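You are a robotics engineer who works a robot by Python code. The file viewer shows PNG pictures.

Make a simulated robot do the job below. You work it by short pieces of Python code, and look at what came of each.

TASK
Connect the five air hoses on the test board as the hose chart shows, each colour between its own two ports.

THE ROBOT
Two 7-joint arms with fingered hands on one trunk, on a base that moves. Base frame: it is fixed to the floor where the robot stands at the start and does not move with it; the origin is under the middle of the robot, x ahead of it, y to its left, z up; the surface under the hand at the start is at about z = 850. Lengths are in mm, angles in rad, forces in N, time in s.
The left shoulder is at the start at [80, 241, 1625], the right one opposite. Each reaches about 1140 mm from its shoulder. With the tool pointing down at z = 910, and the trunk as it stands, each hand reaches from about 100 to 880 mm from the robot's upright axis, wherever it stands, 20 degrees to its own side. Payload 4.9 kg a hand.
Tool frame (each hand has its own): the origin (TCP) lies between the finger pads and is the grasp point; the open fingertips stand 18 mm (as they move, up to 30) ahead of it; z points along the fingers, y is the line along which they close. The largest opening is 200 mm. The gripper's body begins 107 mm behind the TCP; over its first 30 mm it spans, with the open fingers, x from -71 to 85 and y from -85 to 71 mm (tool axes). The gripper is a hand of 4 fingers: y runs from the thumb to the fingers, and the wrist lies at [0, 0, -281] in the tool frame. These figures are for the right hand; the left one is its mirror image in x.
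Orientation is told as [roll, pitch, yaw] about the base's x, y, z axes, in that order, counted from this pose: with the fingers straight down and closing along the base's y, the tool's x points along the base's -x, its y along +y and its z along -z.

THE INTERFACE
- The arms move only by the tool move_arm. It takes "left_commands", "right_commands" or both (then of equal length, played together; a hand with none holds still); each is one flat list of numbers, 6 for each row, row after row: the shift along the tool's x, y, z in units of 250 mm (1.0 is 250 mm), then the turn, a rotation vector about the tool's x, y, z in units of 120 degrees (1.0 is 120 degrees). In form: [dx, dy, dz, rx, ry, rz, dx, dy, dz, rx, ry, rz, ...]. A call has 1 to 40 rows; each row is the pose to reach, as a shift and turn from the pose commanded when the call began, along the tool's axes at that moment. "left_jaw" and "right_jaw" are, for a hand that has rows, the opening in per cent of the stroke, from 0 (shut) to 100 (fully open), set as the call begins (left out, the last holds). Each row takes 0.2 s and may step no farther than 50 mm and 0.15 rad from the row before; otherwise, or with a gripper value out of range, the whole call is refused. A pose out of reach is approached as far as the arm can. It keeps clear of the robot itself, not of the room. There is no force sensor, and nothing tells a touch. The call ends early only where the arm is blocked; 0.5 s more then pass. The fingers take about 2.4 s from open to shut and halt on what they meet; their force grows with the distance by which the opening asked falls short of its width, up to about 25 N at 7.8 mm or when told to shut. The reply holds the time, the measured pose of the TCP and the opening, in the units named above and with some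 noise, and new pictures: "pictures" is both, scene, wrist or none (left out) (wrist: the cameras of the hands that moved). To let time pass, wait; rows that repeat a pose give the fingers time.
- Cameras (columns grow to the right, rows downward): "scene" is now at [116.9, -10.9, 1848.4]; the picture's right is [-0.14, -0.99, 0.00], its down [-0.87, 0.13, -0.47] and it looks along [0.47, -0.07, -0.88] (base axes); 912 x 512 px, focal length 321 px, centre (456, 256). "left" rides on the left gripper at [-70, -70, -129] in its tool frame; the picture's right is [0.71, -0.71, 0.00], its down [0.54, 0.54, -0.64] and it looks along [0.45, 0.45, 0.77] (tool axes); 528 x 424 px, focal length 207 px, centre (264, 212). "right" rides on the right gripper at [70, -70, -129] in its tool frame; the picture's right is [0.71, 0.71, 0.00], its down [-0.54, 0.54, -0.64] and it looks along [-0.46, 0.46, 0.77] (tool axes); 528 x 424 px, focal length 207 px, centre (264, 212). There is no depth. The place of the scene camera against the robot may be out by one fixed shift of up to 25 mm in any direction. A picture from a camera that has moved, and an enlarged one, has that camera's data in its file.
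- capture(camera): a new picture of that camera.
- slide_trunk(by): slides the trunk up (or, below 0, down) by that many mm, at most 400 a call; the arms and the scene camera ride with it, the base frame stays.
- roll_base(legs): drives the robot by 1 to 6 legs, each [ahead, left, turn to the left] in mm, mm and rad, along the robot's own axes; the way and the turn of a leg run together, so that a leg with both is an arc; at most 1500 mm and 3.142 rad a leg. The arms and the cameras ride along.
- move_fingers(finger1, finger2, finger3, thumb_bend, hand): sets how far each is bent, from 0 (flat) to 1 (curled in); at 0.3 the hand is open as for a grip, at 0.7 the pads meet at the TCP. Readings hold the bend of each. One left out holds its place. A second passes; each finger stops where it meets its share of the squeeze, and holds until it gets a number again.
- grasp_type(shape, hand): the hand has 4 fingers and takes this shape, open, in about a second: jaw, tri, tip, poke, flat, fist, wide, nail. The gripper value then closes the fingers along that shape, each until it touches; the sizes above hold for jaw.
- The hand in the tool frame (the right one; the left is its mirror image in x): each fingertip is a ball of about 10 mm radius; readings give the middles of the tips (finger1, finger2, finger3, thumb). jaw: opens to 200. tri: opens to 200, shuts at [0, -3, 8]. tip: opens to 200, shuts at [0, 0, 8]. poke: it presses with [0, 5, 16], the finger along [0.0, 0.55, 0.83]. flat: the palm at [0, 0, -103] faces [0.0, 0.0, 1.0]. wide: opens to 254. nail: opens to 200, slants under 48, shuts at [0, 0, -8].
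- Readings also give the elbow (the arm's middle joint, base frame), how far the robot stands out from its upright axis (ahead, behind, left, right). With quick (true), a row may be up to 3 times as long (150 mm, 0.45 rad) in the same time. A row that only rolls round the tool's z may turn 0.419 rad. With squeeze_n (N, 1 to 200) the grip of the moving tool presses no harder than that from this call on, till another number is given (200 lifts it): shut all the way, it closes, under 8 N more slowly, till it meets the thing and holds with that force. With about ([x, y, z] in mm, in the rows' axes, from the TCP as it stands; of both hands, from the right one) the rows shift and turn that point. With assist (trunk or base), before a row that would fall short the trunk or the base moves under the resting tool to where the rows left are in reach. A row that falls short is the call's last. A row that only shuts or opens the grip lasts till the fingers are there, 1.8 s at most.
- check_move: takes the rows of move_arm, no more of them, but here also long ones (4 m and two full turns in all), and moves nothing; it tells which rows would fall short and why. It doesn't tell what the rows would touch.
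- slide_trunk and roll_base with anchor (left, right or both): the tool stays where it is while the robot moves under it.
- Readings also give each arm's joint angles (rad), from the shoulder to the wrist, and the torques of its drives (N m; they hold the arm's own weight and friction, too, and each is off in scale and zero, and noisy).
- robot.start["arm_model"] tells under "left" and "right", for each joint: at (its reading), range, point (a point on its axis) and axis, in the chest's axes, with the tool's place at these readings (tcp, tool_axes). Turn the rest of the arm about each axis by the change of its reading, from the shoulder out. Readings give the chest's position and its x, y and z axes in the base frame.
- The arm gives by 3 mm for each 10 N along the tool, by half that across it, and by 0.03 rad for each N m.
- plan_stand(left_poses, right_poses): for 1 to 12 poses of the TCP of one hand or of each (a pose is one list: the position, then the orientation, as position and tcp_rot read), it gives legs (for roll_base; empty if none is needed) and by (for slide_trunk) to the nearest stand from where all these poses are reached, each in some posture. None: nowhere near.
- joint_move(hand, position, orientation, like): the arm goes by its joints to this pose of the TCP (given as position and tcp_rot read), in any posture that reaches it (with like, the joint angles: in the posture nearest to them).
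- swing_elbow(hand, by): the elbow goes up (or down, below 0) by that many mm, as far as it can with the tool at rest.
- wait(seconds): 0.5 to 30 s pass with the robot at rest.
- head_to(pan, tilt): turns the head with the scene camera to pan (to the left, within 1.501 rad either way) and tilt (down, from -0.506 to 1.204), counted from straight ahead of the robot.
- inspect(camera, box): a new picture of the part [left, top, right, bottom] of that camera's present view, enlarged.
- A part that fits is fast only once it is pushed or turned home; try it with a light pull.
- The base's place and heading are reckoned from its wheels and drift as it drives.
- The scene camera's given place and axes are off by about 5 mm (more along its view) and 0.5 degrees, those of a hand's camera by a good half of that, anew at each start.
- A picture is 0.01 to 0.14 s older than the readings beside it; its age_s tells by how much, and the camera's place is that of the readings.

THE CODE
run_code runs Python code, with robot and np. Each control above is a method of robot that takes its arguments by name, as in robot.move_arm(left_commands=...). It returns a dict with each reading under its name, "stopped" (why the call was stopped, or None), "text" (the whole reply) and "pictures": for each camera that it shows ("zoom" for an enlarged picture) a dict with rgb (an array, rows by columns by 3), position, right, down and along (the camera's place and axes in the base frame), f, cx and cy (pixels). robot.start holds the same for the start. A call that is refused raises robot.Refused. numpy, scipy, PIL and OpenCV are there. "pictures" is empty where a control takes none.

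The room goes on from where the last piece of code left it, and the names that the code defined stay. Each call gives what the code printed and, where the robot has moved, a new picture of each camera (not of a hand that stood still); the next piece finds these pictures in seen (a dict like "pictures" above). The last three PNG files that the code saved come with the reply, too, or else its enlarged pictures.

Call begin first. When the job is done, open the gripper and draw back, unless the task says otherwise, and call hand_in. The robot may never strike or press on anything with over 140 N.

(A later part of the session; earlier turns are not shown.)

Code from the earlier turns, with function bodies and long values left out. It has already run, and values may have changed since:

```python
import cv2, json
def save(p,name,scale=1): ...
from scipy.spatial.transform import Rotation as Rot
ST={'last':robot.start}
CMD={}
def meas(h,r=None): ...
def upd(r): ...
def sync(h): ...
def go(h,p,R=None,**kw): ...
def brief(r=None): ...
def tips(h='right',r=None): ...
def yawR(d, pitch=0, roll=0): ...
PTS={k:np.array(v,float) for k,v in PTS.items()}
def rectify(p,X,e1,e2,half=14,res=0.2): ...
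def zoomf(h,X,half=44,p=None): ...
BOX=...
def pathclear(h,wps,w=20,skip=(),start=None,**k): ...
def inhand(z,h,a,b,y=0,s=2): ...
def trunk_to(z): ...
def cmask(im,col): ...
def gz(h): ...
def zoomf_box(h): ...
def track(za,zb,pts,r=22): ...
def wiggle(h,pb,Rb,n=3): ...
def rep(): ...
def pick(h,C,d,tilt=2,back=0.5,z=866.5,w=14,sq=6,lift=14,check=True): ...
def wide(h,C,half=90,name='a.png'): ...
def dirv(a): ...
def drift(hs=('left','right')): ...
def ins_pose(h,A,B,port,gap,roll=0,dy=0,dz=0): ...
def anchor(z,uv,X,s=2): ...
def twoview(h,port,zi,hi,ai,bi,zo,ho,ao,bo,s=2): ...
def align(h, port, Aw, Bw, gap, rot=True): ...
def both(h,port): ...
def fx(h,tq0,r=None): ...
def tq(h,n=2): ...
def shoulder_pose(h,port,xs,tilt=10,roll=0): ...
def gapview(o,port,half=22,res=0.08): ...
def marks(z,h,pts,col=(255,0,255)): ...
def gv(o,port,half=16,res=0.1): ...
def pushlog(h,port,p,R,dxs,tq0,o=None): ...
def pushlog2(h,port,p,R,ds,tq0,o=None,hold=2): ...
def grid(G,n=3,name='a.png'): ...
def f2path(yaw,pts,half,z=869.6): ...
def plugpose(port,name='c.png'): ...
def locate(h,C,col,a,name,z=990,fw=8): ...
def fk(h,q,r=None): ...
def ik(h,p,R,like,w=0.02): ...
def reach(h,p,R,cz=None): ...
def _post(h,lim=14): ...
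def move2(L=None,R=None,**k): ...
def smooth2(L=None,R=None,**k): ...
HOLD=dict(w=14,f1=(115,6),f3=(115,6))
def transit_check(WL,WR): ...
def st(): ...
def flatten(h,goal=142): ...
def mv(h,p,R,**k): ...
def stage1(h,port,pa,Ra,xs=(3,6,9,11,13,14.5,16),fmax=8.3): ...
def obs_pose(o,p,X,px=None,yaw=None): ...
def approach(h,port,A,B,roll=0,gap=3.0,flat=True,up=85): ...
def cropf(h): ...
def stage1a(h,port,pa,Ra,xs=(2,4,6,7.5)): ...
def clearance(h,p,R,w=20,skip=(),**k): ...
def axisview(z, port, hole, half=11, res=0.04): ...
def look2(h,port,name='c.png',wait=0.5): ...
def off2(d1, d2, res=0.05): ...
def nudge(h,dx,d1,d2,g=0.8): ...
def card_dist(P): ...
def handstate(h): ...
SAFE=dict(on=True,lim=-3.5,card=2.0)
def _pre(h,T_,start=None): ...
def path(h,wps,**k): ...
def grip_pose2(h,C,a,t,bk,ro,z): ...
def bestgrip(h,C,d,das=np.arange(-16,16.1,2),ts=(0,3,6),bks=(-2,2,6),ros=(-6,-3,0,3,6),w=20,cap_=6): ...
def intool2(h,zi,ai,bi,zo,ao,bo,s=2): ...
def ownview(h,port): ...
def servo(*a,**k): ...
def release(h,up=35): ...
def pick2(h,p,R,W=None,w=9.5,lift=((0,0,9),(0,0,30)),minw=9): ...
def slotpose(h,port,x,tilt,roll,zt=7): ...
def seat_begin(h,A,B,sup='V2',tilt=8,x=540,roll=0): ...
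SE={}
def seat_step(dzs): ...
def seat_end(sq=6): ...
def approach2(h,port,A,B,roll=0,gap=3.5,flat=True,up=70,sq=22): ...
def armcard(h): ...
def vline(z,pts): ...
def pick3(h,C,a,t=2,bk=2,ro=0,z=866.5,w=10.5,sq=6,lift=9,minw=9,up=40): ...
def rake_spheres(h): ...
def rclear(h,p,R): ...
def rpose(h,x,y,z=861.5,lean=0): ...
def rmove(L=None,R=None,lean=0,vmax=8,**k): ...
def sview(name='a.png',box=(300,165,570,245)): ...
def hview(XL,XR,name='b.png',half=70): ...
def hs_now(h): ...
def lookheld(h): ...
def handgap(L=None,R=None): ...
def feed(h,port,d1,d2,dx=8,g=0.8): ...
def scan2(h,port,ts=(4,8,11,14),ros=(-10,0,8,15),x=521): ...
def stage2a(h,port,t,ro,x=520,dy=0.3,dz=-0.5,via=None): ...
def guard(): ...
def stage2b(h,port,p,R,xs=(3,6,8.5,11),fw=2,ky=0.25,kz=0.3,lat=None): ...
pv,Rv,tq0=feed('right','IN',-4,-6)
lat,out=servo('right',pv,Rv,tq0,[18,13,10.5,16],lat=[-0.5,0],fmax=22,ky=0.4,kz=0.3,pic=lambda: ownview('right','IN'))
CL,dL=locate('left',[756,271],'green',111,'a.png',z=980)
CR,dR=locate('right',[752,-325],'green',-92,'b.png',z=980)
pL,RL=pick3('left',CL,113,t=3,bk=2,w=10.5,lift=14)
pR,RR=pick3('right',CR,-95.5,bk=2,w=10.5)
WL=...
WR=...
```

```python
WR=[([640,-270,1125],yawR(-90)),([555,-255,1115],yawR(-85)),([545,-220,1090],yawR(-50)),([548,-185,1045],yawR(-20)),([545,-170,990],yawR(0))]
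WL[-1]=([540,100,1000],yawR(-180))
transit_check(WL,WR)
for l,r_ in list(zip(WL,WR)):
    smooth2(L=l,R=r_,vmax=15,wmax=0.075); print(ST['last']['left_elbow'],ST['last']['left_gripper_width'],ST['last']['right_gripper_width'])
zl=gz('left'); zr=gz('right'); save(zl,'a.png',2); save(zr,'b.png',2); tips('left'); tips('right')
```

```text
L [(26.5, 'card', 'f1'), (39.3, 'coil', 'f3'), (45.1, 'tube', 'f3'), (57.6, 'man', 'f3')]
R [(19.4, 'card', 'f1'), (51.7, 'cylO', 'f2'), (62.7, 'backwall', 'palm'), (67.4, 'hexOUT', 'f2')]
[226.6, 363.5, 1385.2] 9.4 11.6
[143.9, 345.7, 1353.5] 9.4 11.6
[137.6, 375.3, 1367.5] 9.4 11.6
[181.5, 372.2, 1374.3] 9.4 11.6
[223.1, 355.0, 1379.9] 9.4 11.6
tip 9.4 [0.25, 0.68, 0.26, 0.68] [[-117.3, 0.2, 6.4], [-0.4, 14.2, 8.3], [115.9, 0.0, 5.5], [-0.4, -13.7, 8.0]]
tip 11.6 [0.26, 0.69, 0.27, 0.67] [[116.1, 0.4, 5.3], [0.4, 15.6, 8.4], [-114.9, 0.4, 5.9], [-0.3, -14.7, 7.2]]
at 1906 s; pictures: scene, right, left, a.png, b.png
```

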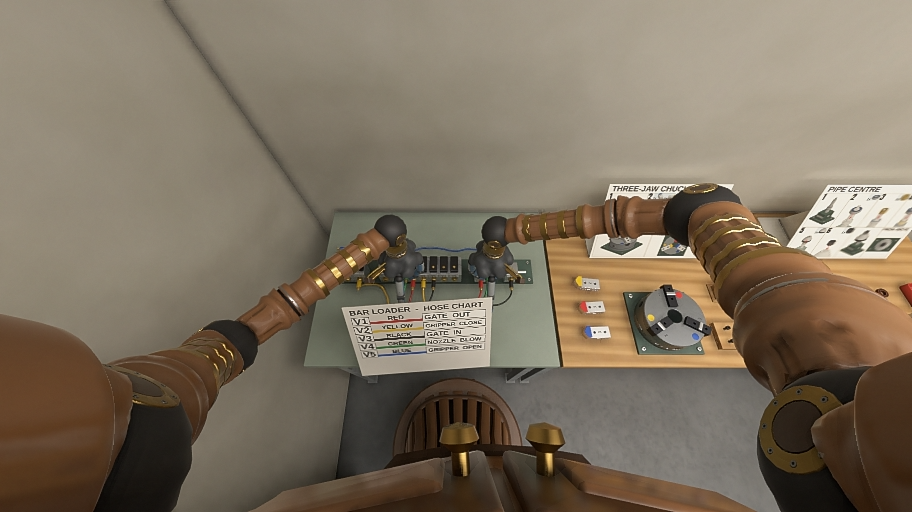

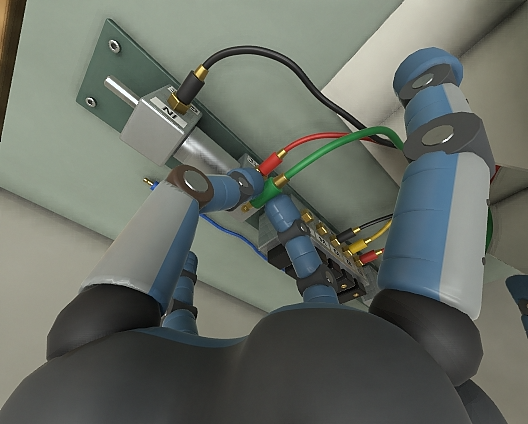

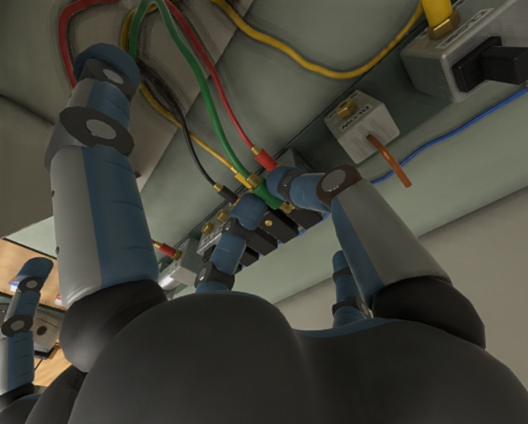

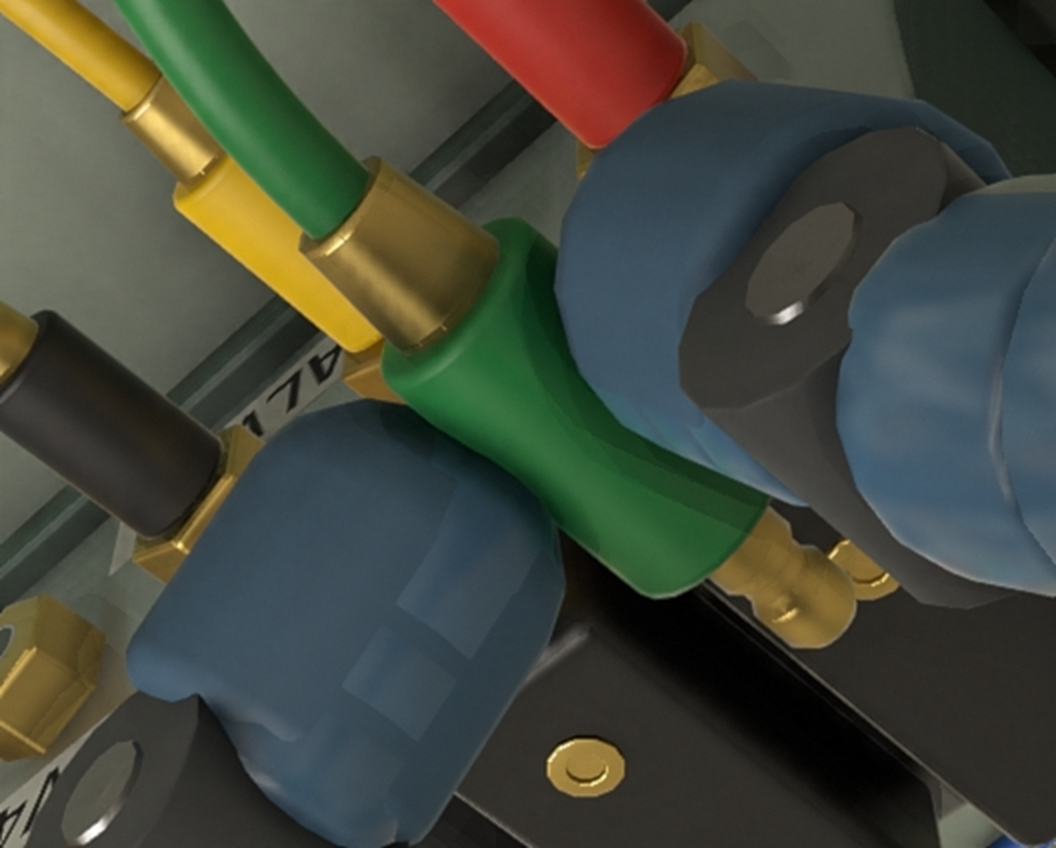

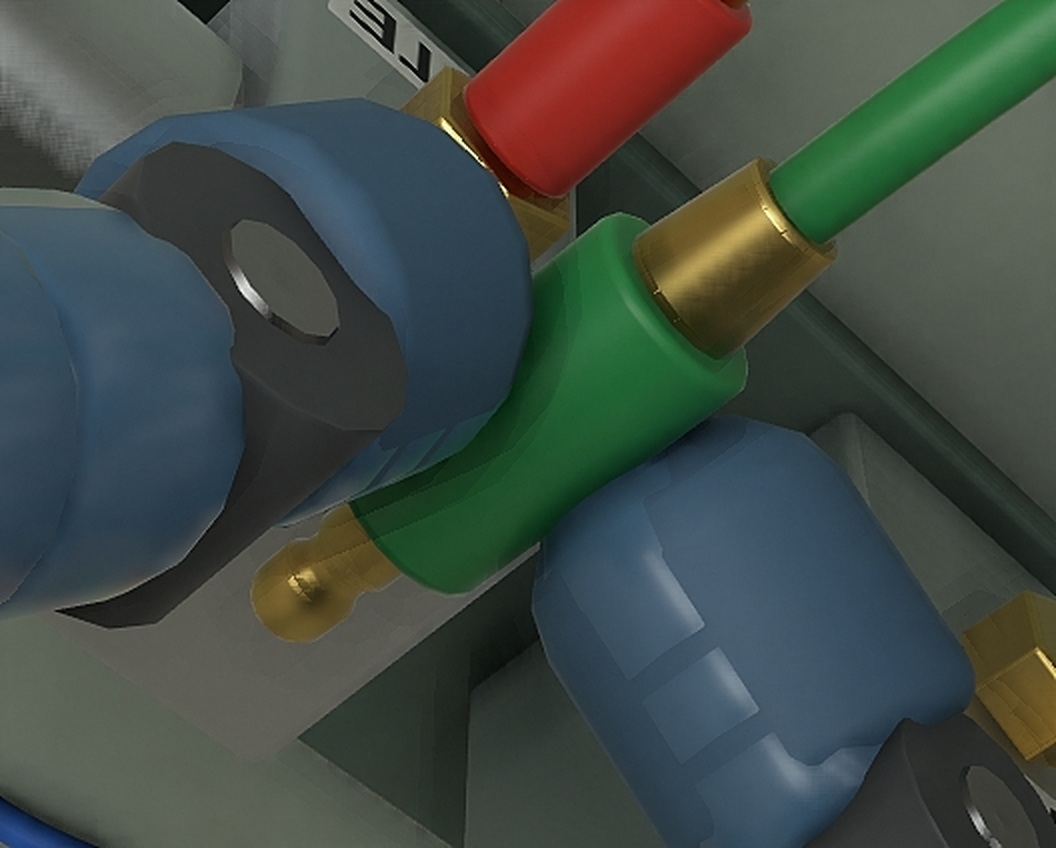

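```python
AL,BL=inhand(zl,'left',(805,597),(342,205)); AR,BR=inhand(zr,'right',(302,589),(797,203))
def seat2(h,A,B,sup,zt,tilt=8,x=541.5,first=None):
    seat_begin(h,A,B,sup,tilt=tilt,x=x); p,R=SE['p'],SE['R']; dz=zt-p[2]; print('dz',dz); SAFE['on']=False
    try:
        go(h,p+[0,0,first if first is not None else max(dz+3.5,-3)],R,step=1.5,hold=2,squeeze_n=3,verbose=False); print(meas(h)[0]-p,np.round(fx(h,SE['tq0']),1)); tips(h); g0=np.asarray(gz(h)['rgb'])
        go(h,p+[0,0,dz],R,jaw=7.2,step=2,hold=3,squeeze_n=6,verbose=False); print(meas(h)[0]-p,np.round(fx(h,SE['tq0']),1)); tips(h); g1=np.asarray(gz(h)['rgb'])
        go(h,p+[0,0,dz],R,jaw=0,hold=2,squeeze_n=3,verbose=False); print(meas(h)[0]-p,np.round(fx(h,SE['tq0']),1)); tips(h); g2=np.asarray(gz(h)['rgb'])
    finally: SAFE['on']=True
    grid([SE['G'][0],g0,g1,g2],2,'a.png')
print(handgap(L=([540,87,916],yawR(-180,pitch=-9))))
seat2('left',AL,BL,'V1',915.2,tilt=9,x=542)
```

```text
left A [26.4   0.   11.89] B [-20.73   0.    12.17] len 47.1 nipple-up deg 0.3
right A [-24.05   0.    13.28] B [24.62  0.   11.08] len 48.7 nipple-up deg -2.6
(113.7, 'palm', 'f2')
mid [ 0.    0.   12.04] x 542
left at [540.3  87.7 924.3] err [ 0.18  0.8  -0.6 ] rerr [-0.  0.  2.] elbow [198.9, 335.4, 1363.3] q [ 1.15  0.52 -2.    1.46  0.37 -1.15 -0.77]
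dz -7.695471336027026
[-0.02 -0.6  -1.5 ] [-0.2  0.6 -3.8]
tip 9.4 [0.16, 0.68, 0.16, 0.68] [[-130.9, -0.3, -1.1], [1.1, 13.7, 7.8], [130.4, -0.5, -1.2], [-0.8, -14.9, 8.1]]
[ 0.18  2.5  -7.4 ] [ 0.3 -0.3 -1.2]
tip 13.5 [0.16, 0.67, 0.16, 0.67] [[-130.9, -0.3, -1.1], [1.0, 16.4, 7.4], [130.0, -0.1, -1.3], [0.1, -16.9, 8.1]]
[ 0.28  2.5  -7.5 ] [-0.1  0.   1.3]
tip 7.4 [0.11, 0.67, 0.13, 0.68] [[-134.9, 0.3, -4.3], [0.2, 15.1, 9.2], [134.3, -0.3, -4.5], [0.4, -14.8, 9.1]]
at 1915 s; pictures: scene, left, a.png
```

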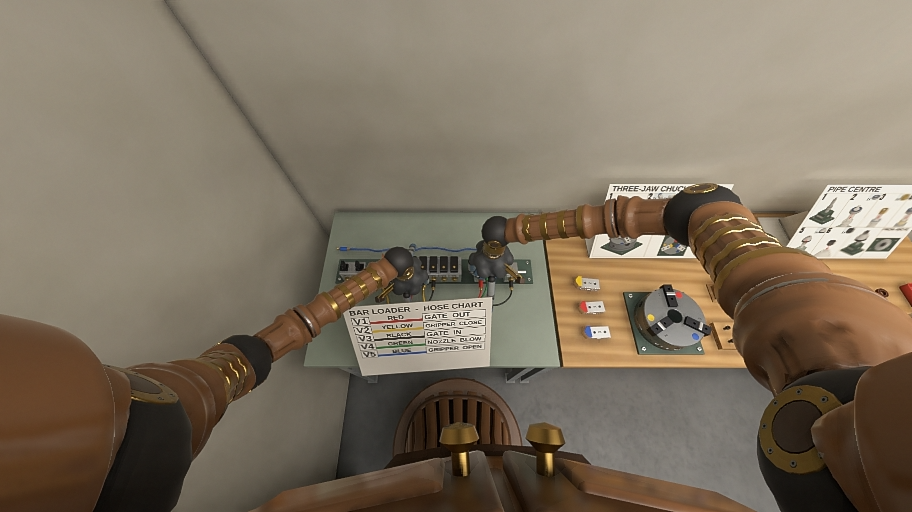

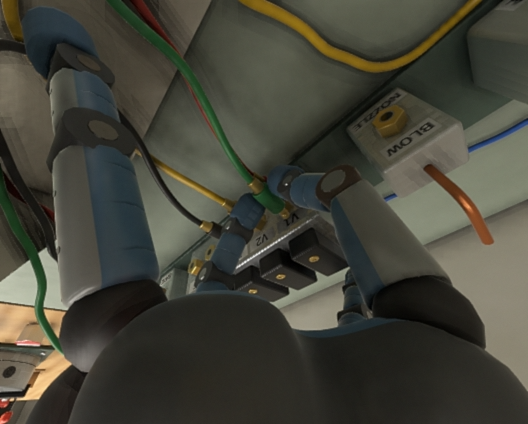

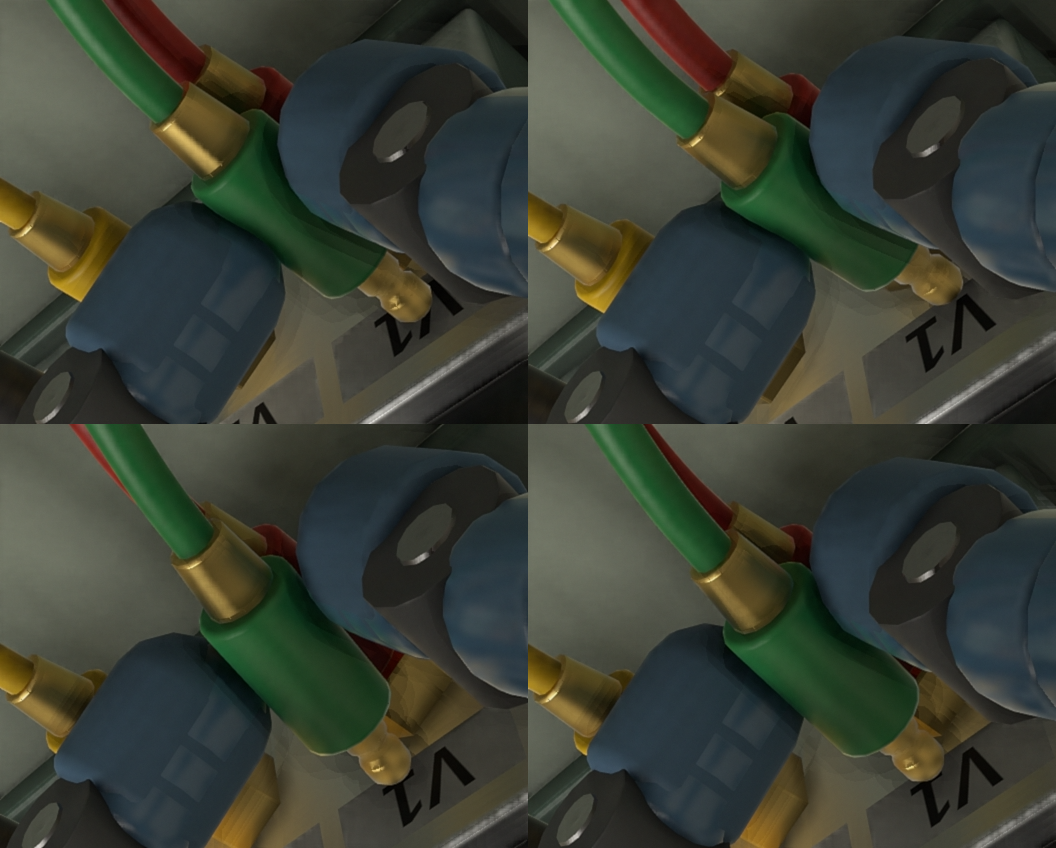

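```python
h='left'; p,R=SE['p'],SE['R']; SAFE['on']=False
try: z0=CMD[h][0]; path(h,[(z0+[0,0,0.3],R),(z0+[0,0,0.6],R),(z0+[0,0,3],R),(p+[0,0,32],R)],step=7,squeeze_n=8,hold=1,verbose=False)
finally: SAFE['on']=True
tips('left'); save(gz('left'),'b.png',2)
po,Ro=obs_pose('left',[565,100,1010],PTS['OUT']-[15,0,-15]); smooth2(L=(po,Ro),vmax=14,wmax=0.08); tips('left')
seat2('right',AR,BR,'OUT',917.8,tilt=7,x=542)
```

```text
tip 7.5 [0.26, 0.68, 0.26, 0.68] [[-114.9, -0.4, 5.2], [0.9, 15.1, 8.1], [115.6, 0.4, 7.5], [-0.2, -13.9, 8.6]]
tip 7.5 [0.26, 0.68, 0.26, 0.68] [[-114.9, -0.4, 5.2], [0.9, 15.1, 8.1], [115.6, 0.4, 7.5], [-0.2, -13.9, 8.6]]
mid [-0.   0.  12.2] x 542
right at [ 539.9 -157.6  924.9] err [-0.61 -0.51 -0.2 ] rerr [-2. -4.  1.] elbow [400.1, -457.2, 1475.7] q [ 0.49  0.94 -2.25  1.39  0.75 -0.9  -0.12]
dz -5.304287737722461
[-1.01 -0.41 -0.5 ] [ 0.3  0.1 -2.2]
tip 8.8 [0.16, 0.68, 0.16, 0.68] [[131.1, -0.2, -1.4], [0.4, 14.1, 8.6], [-131.3, 0.6, -1.2], [-0.6, -14.3, 7.7]]
[-1.31 -1.01 -5.9 ] [0.1 0.5 1.6]
tip 14.1 [0.16, 0.67, 0.16, 0.67] [[131.1, -0.2, -1.4], [0.5, 17.5, 8.2], [-131.1, 0.5, -2.3], [-0.1, -16.9, 7.9]]
[-1.21 -1.01 -5.9 ] [-0.3  0.   4.3]
tip 10.1 [0.13, 0.68, 0.13, 0.68] [[134.0, -0.1, -3.2], [0.1, 15.9, 9.3], [-133.8, -0.3, -4.0], [-0.4, -14.5, 9.0]]
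at 1929 s; pictures: scene, right, left, b.png, a.png
```

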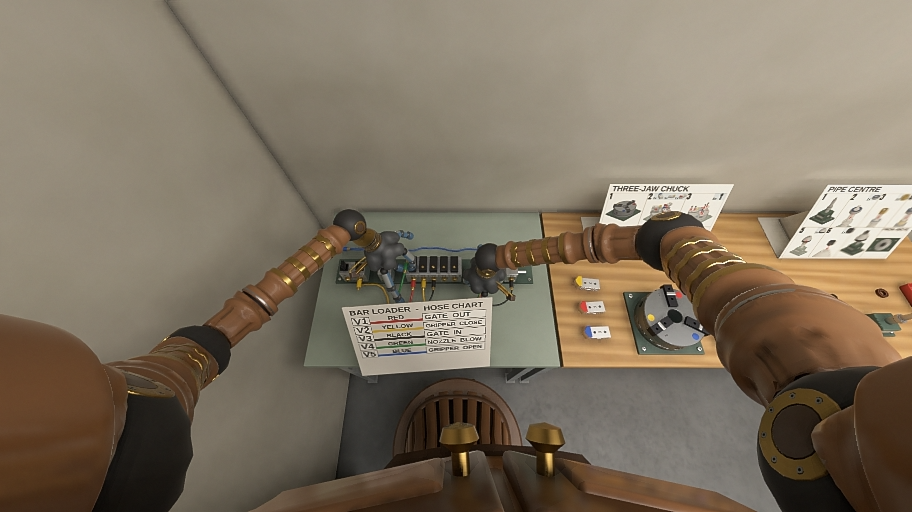

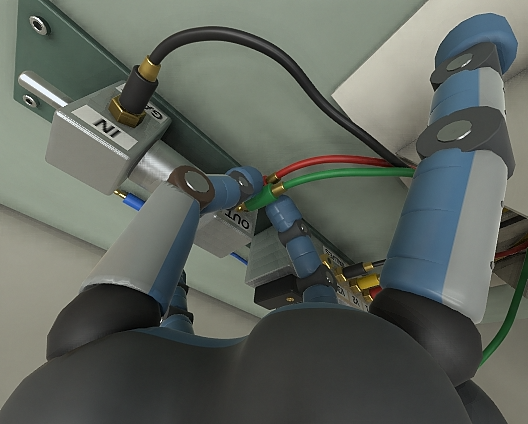

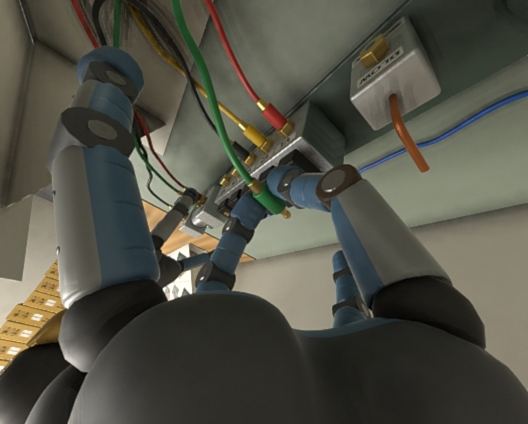

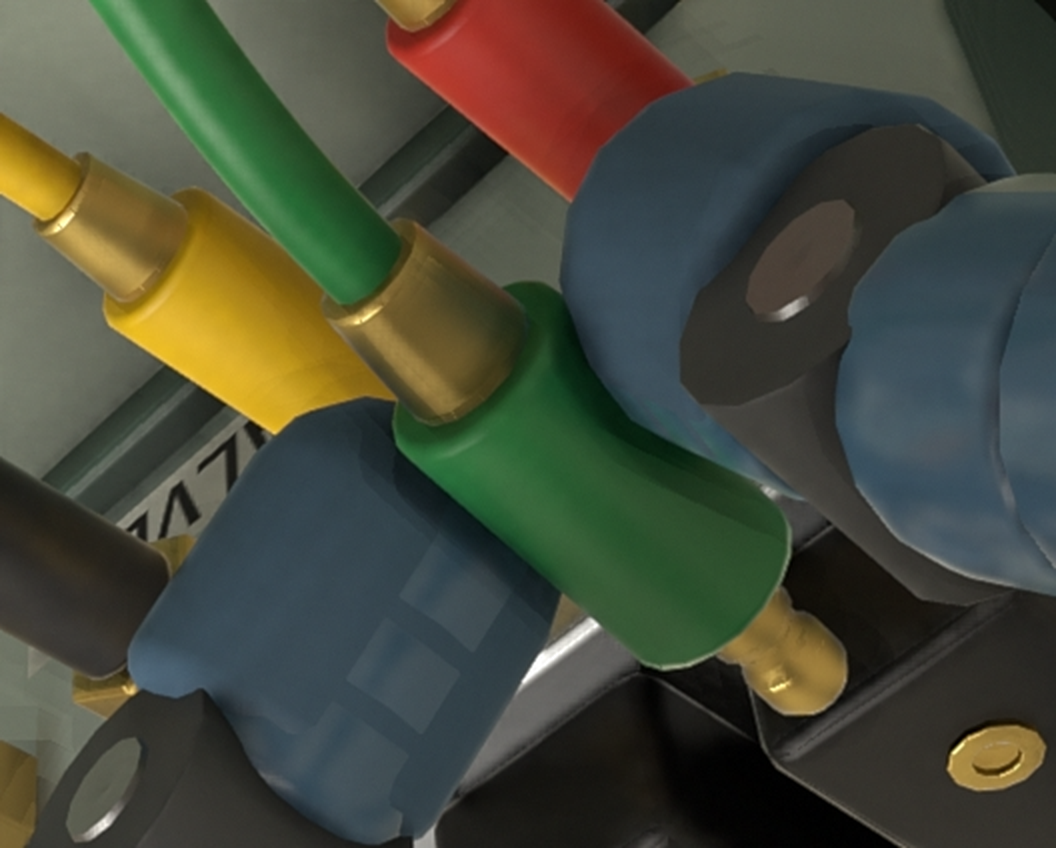

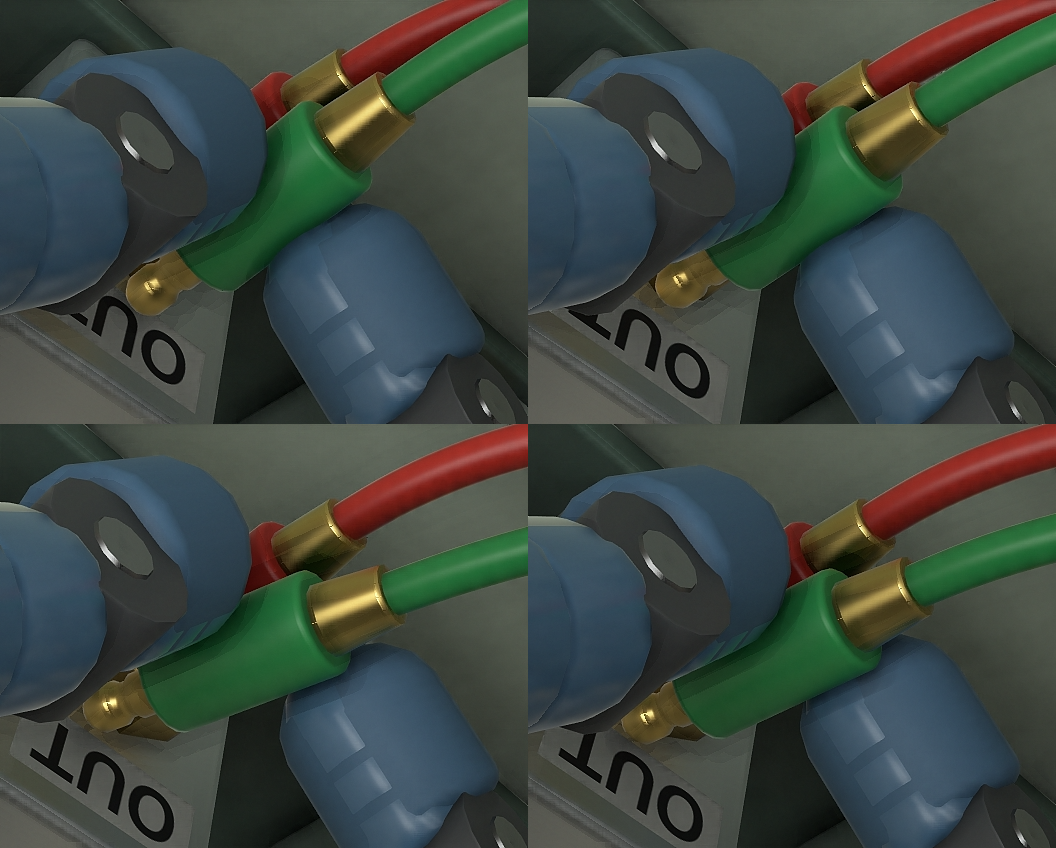

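```python
zi,zo=seat_end(sq=12)
```

```text
tip 8.2 [0.2, 0.68, 0.26, 0.68] [[123.4, 0.5, 3.9], [1.2, 14.8, 8.3], [-116.5, -0.4, 7.1], [-0.4, -13.9, 7.9]]
at 1931 s; pictures: scene, right, a.png, b.png
```

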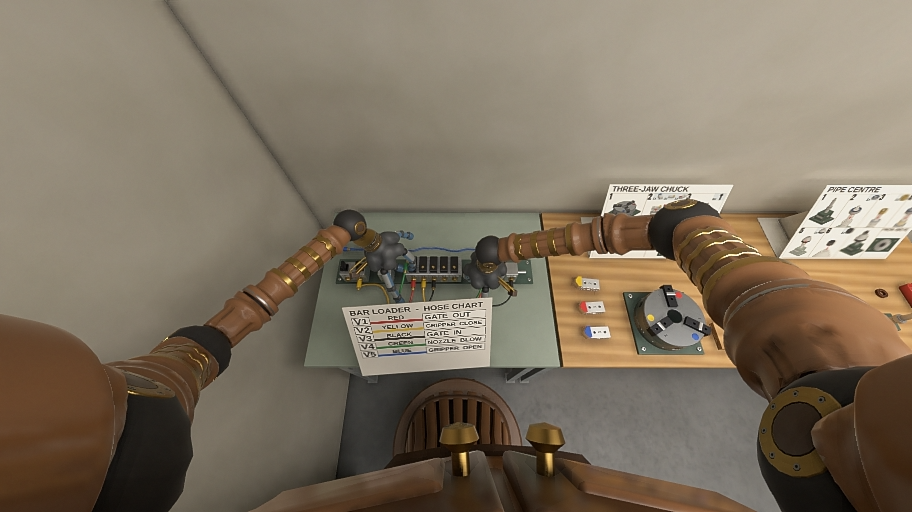

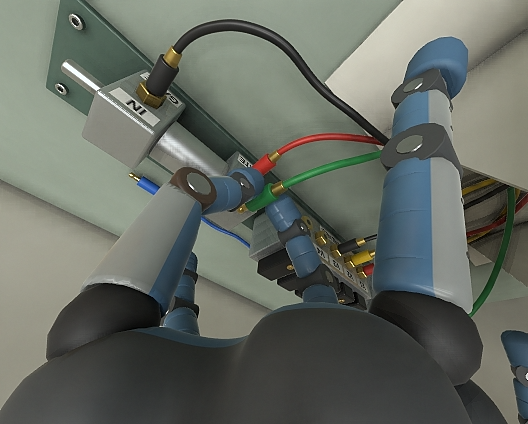

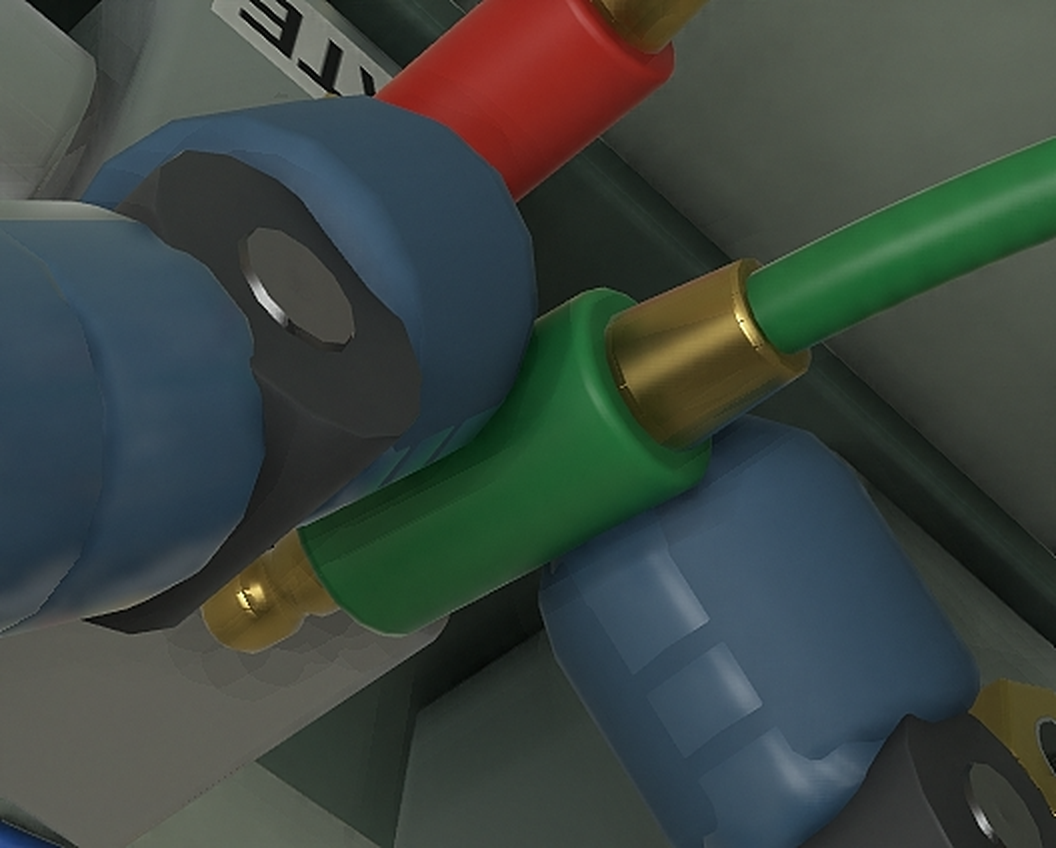

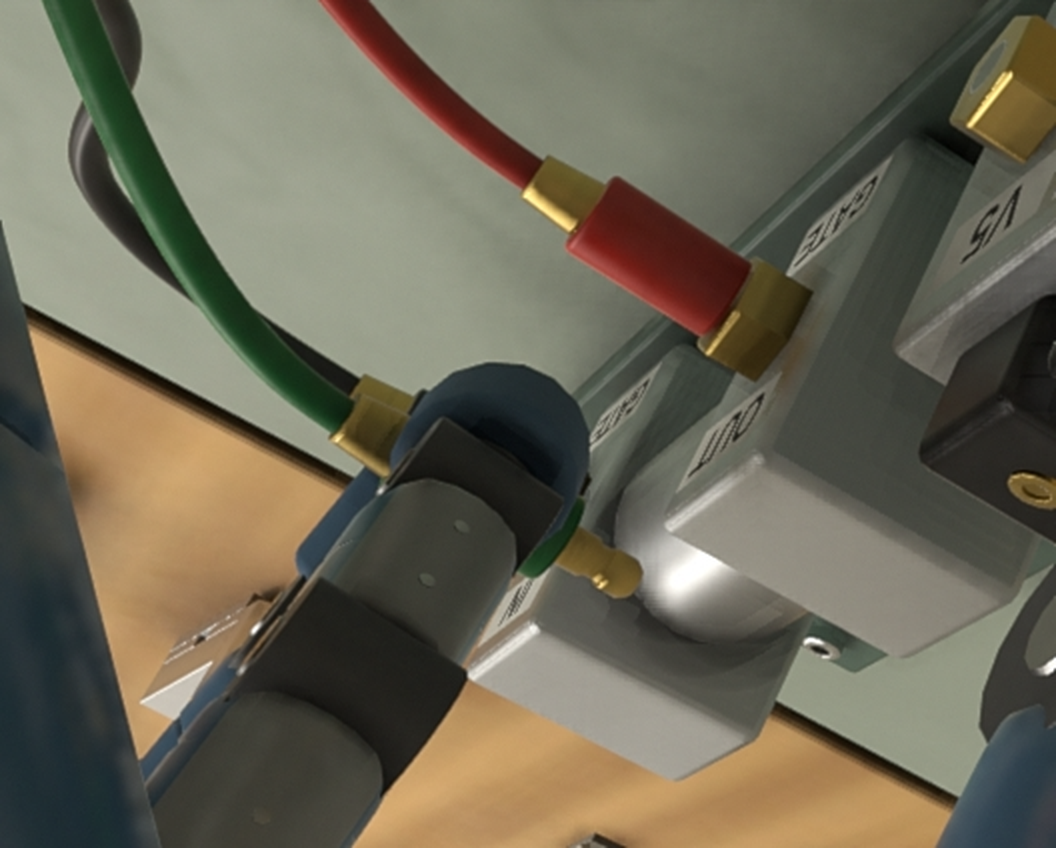

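```python
AR,BR=intool2('right',zi,(252,603),(773,309),zo,(617,574),(347,418))
for ro in (0,10,15,20):
    p,R=ins_pose('right',AR,BR,'V4',3.5,roll=ro); print(ro,p,np.degrees(Rot.from_matrix(R@yawR(0).T).as_rotvec()), pathclear('right',[(p,R),(p+[12,0,0],R)],12,f1=(115,6),start=(p+[0,0,60],R)), pathclear('right',[(p+[0,0,55],R)],**HOLD)[:2])
AL,BL=inhand(gz('left'),'left',(796,664),(367,277))
for ro in (-25,-20,-15,15,20,25):
    p,R=ins_pose('left',AL,BL,'BLOW',3.5,roll=ro); print(ro,p,np.degrees(Rot.from_matrix(R@yawR(-180).T).as_rotvec()), pathclear('left',[(p,R),(p+[12,0,0],R)],12,f1=(115,6),f3=(115,6),start=(p+[0,0,60],R)))
```

```text
A [-26.01  -3.1   10.36] [0.2, 0.2] B [20.15  1.6   4.59] [0.4, 0.4] 46.75583806678475
0 [527.88 -23.74 903.05] [ 0.   -7.11  5.79] [(-5.7, 'plugV3', 'f2'), (3.3, 'coil', 'f3'), (9.4, 'hexV5', 'th'), (9.8, 'hexV4', 'th')] [(-10.7, 'card', 'f1'), (8.8, 'coil', 'f3')]
10 [527.88 -24.97 903.01] [ 9.98 -7.6   5.15] [(-2.4, 'plugV3', 'f2'), (4.3, 'coil', 'f3'), (9.1, 'hexV5', 'th'), (9.7, 'hexV4', 'th')] [(-10.7, 'card', 'f1'), (10.5, 'coil', 'f3')]
15 [527.88 -25.57 902.92] [14.97 -7.83  4.83] [(-1.0, 'plugV3', 'f2'), (4.1, 'coil', 'f3'), (9.1, 'hexV5', 'th'), (9.6, 'hexV4', 'th')] [(-10.7, 'card', 'f1'), (11.0, 'coil', 'f3')]
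20 [527.88 -26.17 902.76] [19.96 -8.05  4.49] [(0.8, 'plugV3', 'f2'), (3.5, 'coil', 'f3'), (9.1, 'hexV5', 'th'), (9.5, 'hexV4', 'th')] [(-10.7, 'card', 'f1'), (11.3, 'coil', 'f3')]
left A [24.21  0.    2.31] B [-18.02   0.     6.2 ] len 42.4 nipple-up deg 5.3
-25 [531.25 189.99 900.1 ] [-24.98   5.19  -1.15] [(-6.0, 'tube', 'f3'), (2.4, 'plugCLOSE', 'th'), (3.9, 'jaws', 'palm'), (6.4, 'hexCLOSE', 'th')]
-20 [531.25 189.63 900.25] [-19.99   5.22  -0.92] [(-6.6, 'tube', 'f3'), (7.1, 'noz', 'f3'), (8.0, 'plugCLOSE', 'th'), (9.4, 'hexBLOW', 'th')]
-15 [531.25 189.25 900.37] [-14.99   5.24  -0.69] [(-7.4, 'tube', 'f3'), (7.2, 'noz', 'f3'), (9.5, 'hexBLOW', 'th'), (9.7, 'card', 'f1')]
15 [531.25 186.91 900.37] [14.99  5.24  0.69] [(-7.5, 'tube', 'f3'), (4.0, 'card', 'f1'), (7.2, 'noz', 'f3'), (9.5, 'hexBLOW', 'f2')]
20 [531.25 186.53 900.25] [19.99  5.22  0.92] [(-6.7, 'tube', 'f3'), (2.6, 'card', 'f1'), (7.1, 'noz', 'f3'), (9.4, 'hexBLOW', 'f2')]
25 [531.25 186.17 900.1 ] [24.98  5.19  1.15] [(-6.1, 'tube', 'f3'), (1.2, 'card', 'f1'), (7.1, 'noz', 'f3'), (9.0, 'plugV1', 'f2')]
at 1931 s; pictures: 2853_zoom.png
```

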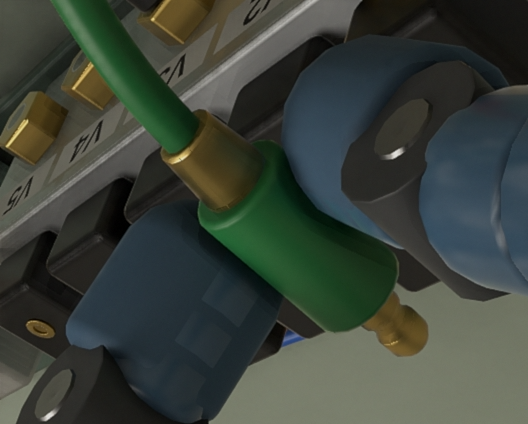

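```python
zt=zoomf('left',np.array([612,188,955.]),55)
im,g=rectify(zt,np.array([612,188.1,955.]),(1,0,0),(0,0,-1),50,0.125)
im=im.copy()
for t in range(-50,51,10):
    for s_ in range(-50,51,10): cv2.drawMarker(im,(int((t+50)/0.125),int((s_+50)/0.125)),(255,255,255) if (t or s_) else (255,0,255),cv2.MARKER_CROSS,7,1)
save(dict(rgb=im),'a.png'); print(zt['position']); save(zt,'b.png')
```

```text
[ 496.86  218.45 1105.1 ]
at 1931 s; pictures: a.png, b.png
```

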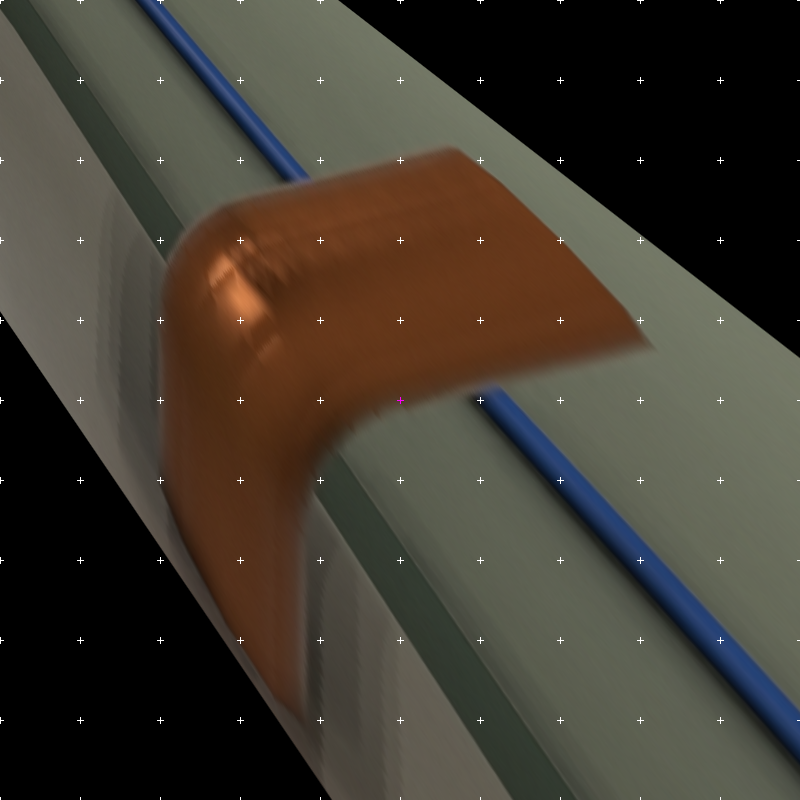

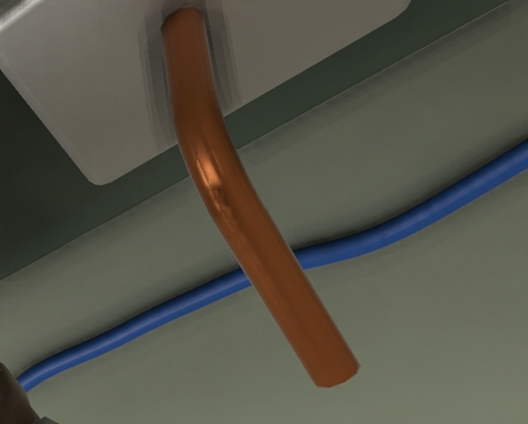

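```python
BOX['tube']=(587,600,184,192,920,968); BOX['tube2']=(592,640,184,192,958,979)
for ro in (-25,-20,-15,15,20,25):
    p,R=ins_pose('left',AL,BL,'BLOW',3.5,roll=ro); print(ro, pathclear('left',[(p,R),(p+[12,0,0],R)],12,f1=(115,6),f3=(115,6),start=(p-60*R[:,2],R)), pathclear('left',[(p,R),(p+[12,0,0],R)],12,f1=(115,6),start=(p-60*R[:,2],R))[:2])
p,R=ins_pose('right',AR,BR,'V4',3.5,roll=17)
po,Ro=obs_pose('left',[570,205,1020],PTS['V4']-[15,0,0]); print(po,pathclear('left',[(po,Ro)],**HOLD),handgap(L=(po,Ro),R=(p+[25,0,100],R)))
W=[(np.array([556,-150,1000.]),CMD['right'][1]),(np.array([556,-40,1000.]),R),(p+[0,0,55],R)]; print(pathclear('right',W,**HOLD))
smooth2(L=(po,Ro),R=W[0],vmax=14); smooth2(R=W[1],vmax=14,wmax=0.07); zi,zo=lookheld('right')
```

```text
-25 [(2.4, 'plugCLOSE', 'th'), (3.9, 'jaws', 'palm'), (6.4, 'hexCLOSE', 'th'), (7.1, 'noz', 'f3')] [(2.4, 'plugCLOSE', 'th'), (3.9, 'jaws', 'palm')]
-20 [(4.5, 'tube2', 'f3'), (7.1, 'noz', 'f3'), (8.0, 'plugCLOSE', 'th'), (9.4, 'hexBLOW', 'th')] [(4.5, 'tube2', 'f3'), (8.0, 'plugCLOSE', 'th')]
-15 [(-0.9, 'tube2', 'f3'), (7.2, 'noz', 'f3'), (9.5, 'hexBLOW', 'th'), (9.7, 'card', 'f1')] [(-0.7, 'tube2', 'f3'), (9.5, 'hexBLOW', 'th')]
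15 [(-1.0, 'tube2', 'f3'), (2.9, 'card', 'f1'), (7.2, 'noz', 'f3'), (9.5, 'hexBLOW', 'f2')] [(-0.9, 'tube2', 'f3'), (2.9, 'card', 'f1')]
20 [(1.0, 'card', 'f1'), (4.3, 'tube2', 'f3'), (7.1, 'noz', 'f3'), (9.4, 'hexBLOW', 'f2')] [(1.0, 'card', 'f1'), (4.4, 'tube2', 'f3')]
25 [(-0.8, 'card', 'f1'), (7.1, 'noz', 'f3'), (9.0, 'plugV1', 'f2'), (9.2, 'hexBLOW', 'f2')] [(-0.8, 'card', 'f1'), (9.0, 'plugV1', 'f2')]
[ 570.  205. 1020.] [(23.3, 'tube2', 'th'), (29.6, 'tube', 'th'), (40.1, 'coil', 'th'), (47.7, 'jaws', 'th')] (118.8, 'f2', 'f2')
[(11.5, 'coil', 'f3'), (18.8, 'card', 'f1'), (27.8, 'cylO', 'f2'), (31.7, 'man', 'f3')]
swing [208.3, 429.0, 1423.7] -> [186.4, 398.2, 1392.9]
at 1938 s; pictures: scene, right, left, a.png, b.png
```

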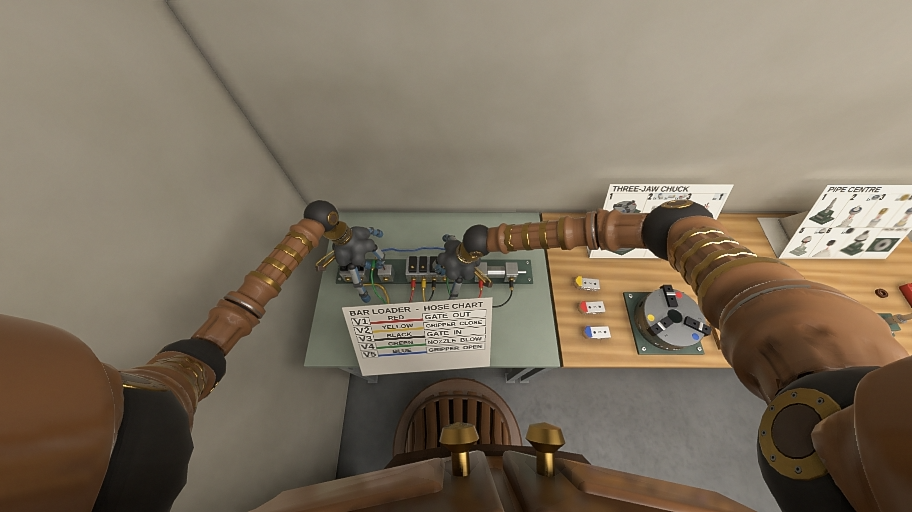

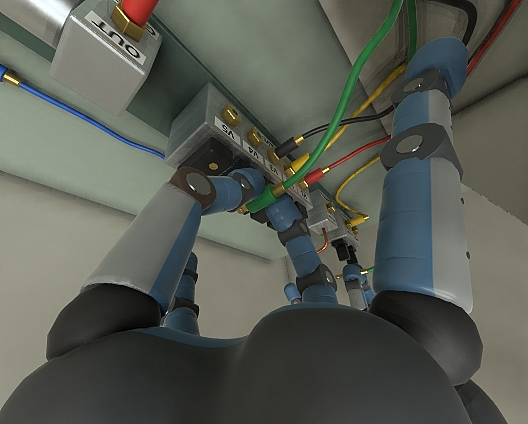

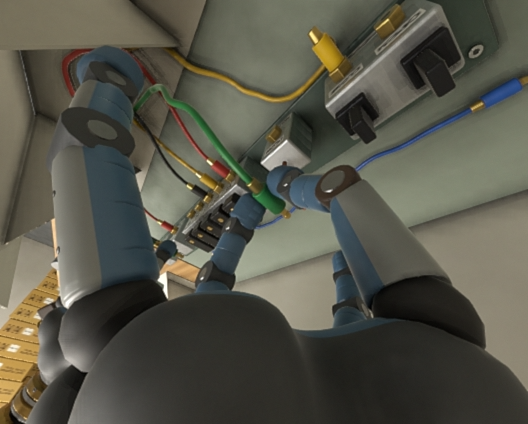

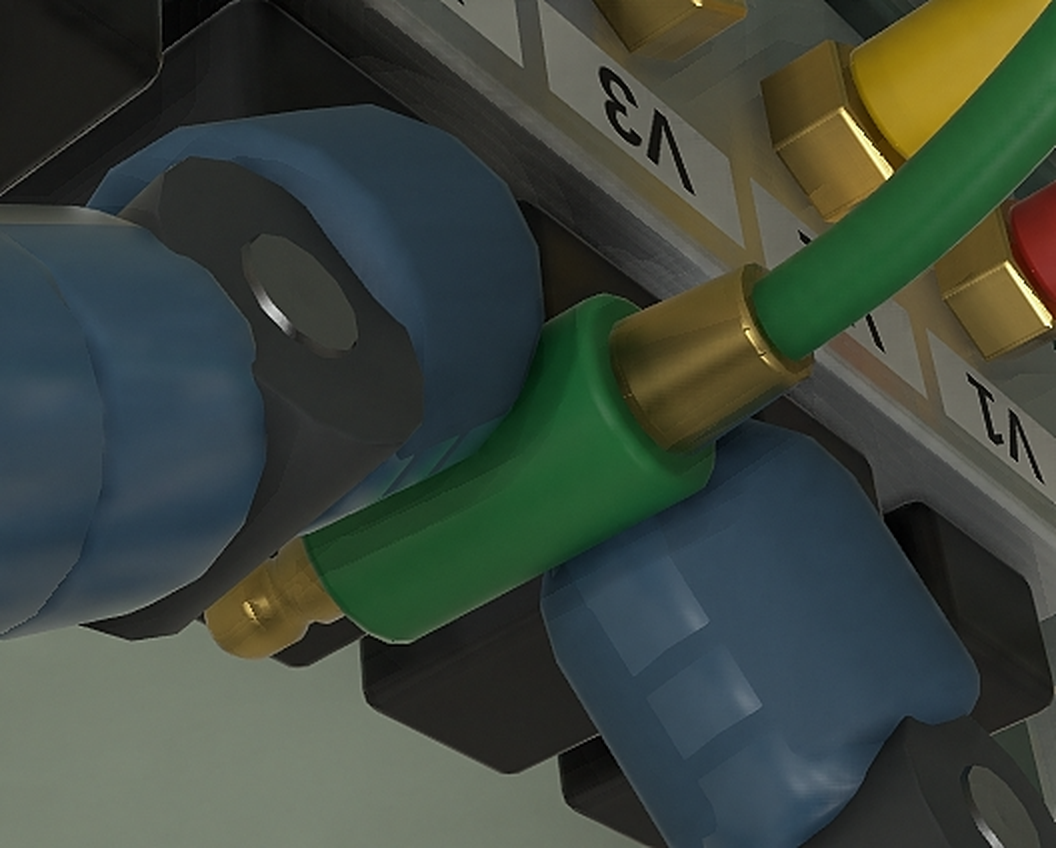

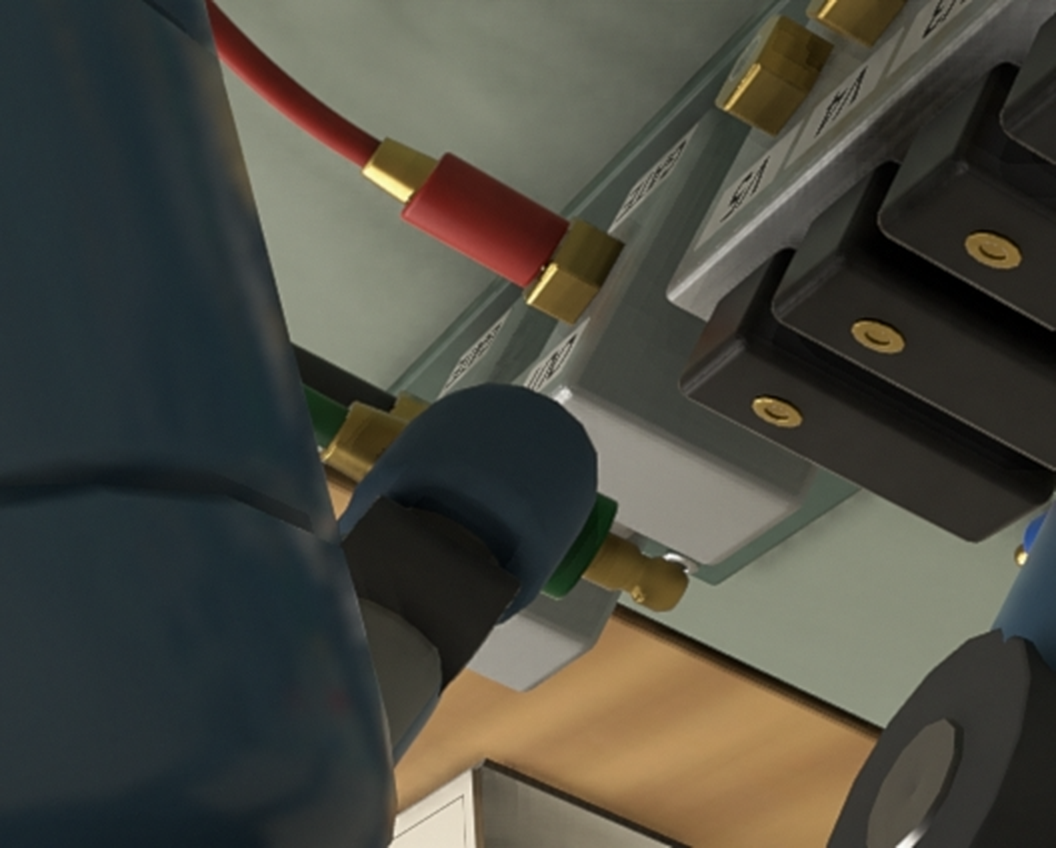

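```python
AR,BR=intool2('right',zi,(256,610),(776,315),zo,(660,583),(337,428))
zi,zo=approach2('right','V4',AR,BR,roll=17,gap=4,up=50,sq=16)
```

```text
A [-26.12  -2.52  10.2 ] [0.2, 0.2] B [20.37  1.93  4.31] [0.1, 0.1] 47.07659799455144
[(6.3, 'coil', 'f3'), (23.6, 'card', 'f1'), (26.3, 'man', 'f3'), (36.7, 'hexV4', 'th')]
tip 9.0 [0.2, 0.68, 0.26, 0.68] [[123.4, 0.5, 3.9], [-0.1, 14.5, 8.6], [-116.5, -0.4, 7.1], [-0.4, -13.9, 7.9]]
fingers 109.1 [0.2, 0.68, 0.04, 0.68] [[123.4, 0.5, 3.9], [-0.1, 14.5, 8.6], [-140.0, 0.7, -9.6], [-0.4, -13.9, 7.9]]
right at [527.6 -26.7 902.9] err [ 0.26 -0.54  0.37] rerr [-1.  4. -3.] elbow [381.1, -408.0, 1439.5] q [ 0.4   0.82 -2.14  1.24  0.78 -0.61 -0.26]
fingers 109.3 [0.2, 0.68, 0.03, 0.68] [[123.4, 0.5, 3.9], [-0.1, 14.5, 8.6], [-140.0, 0.7, -9.6], [-0.4, -13.9, 7.9]]
at 1949 s; pictures: scene, right, a.png, b.png
```

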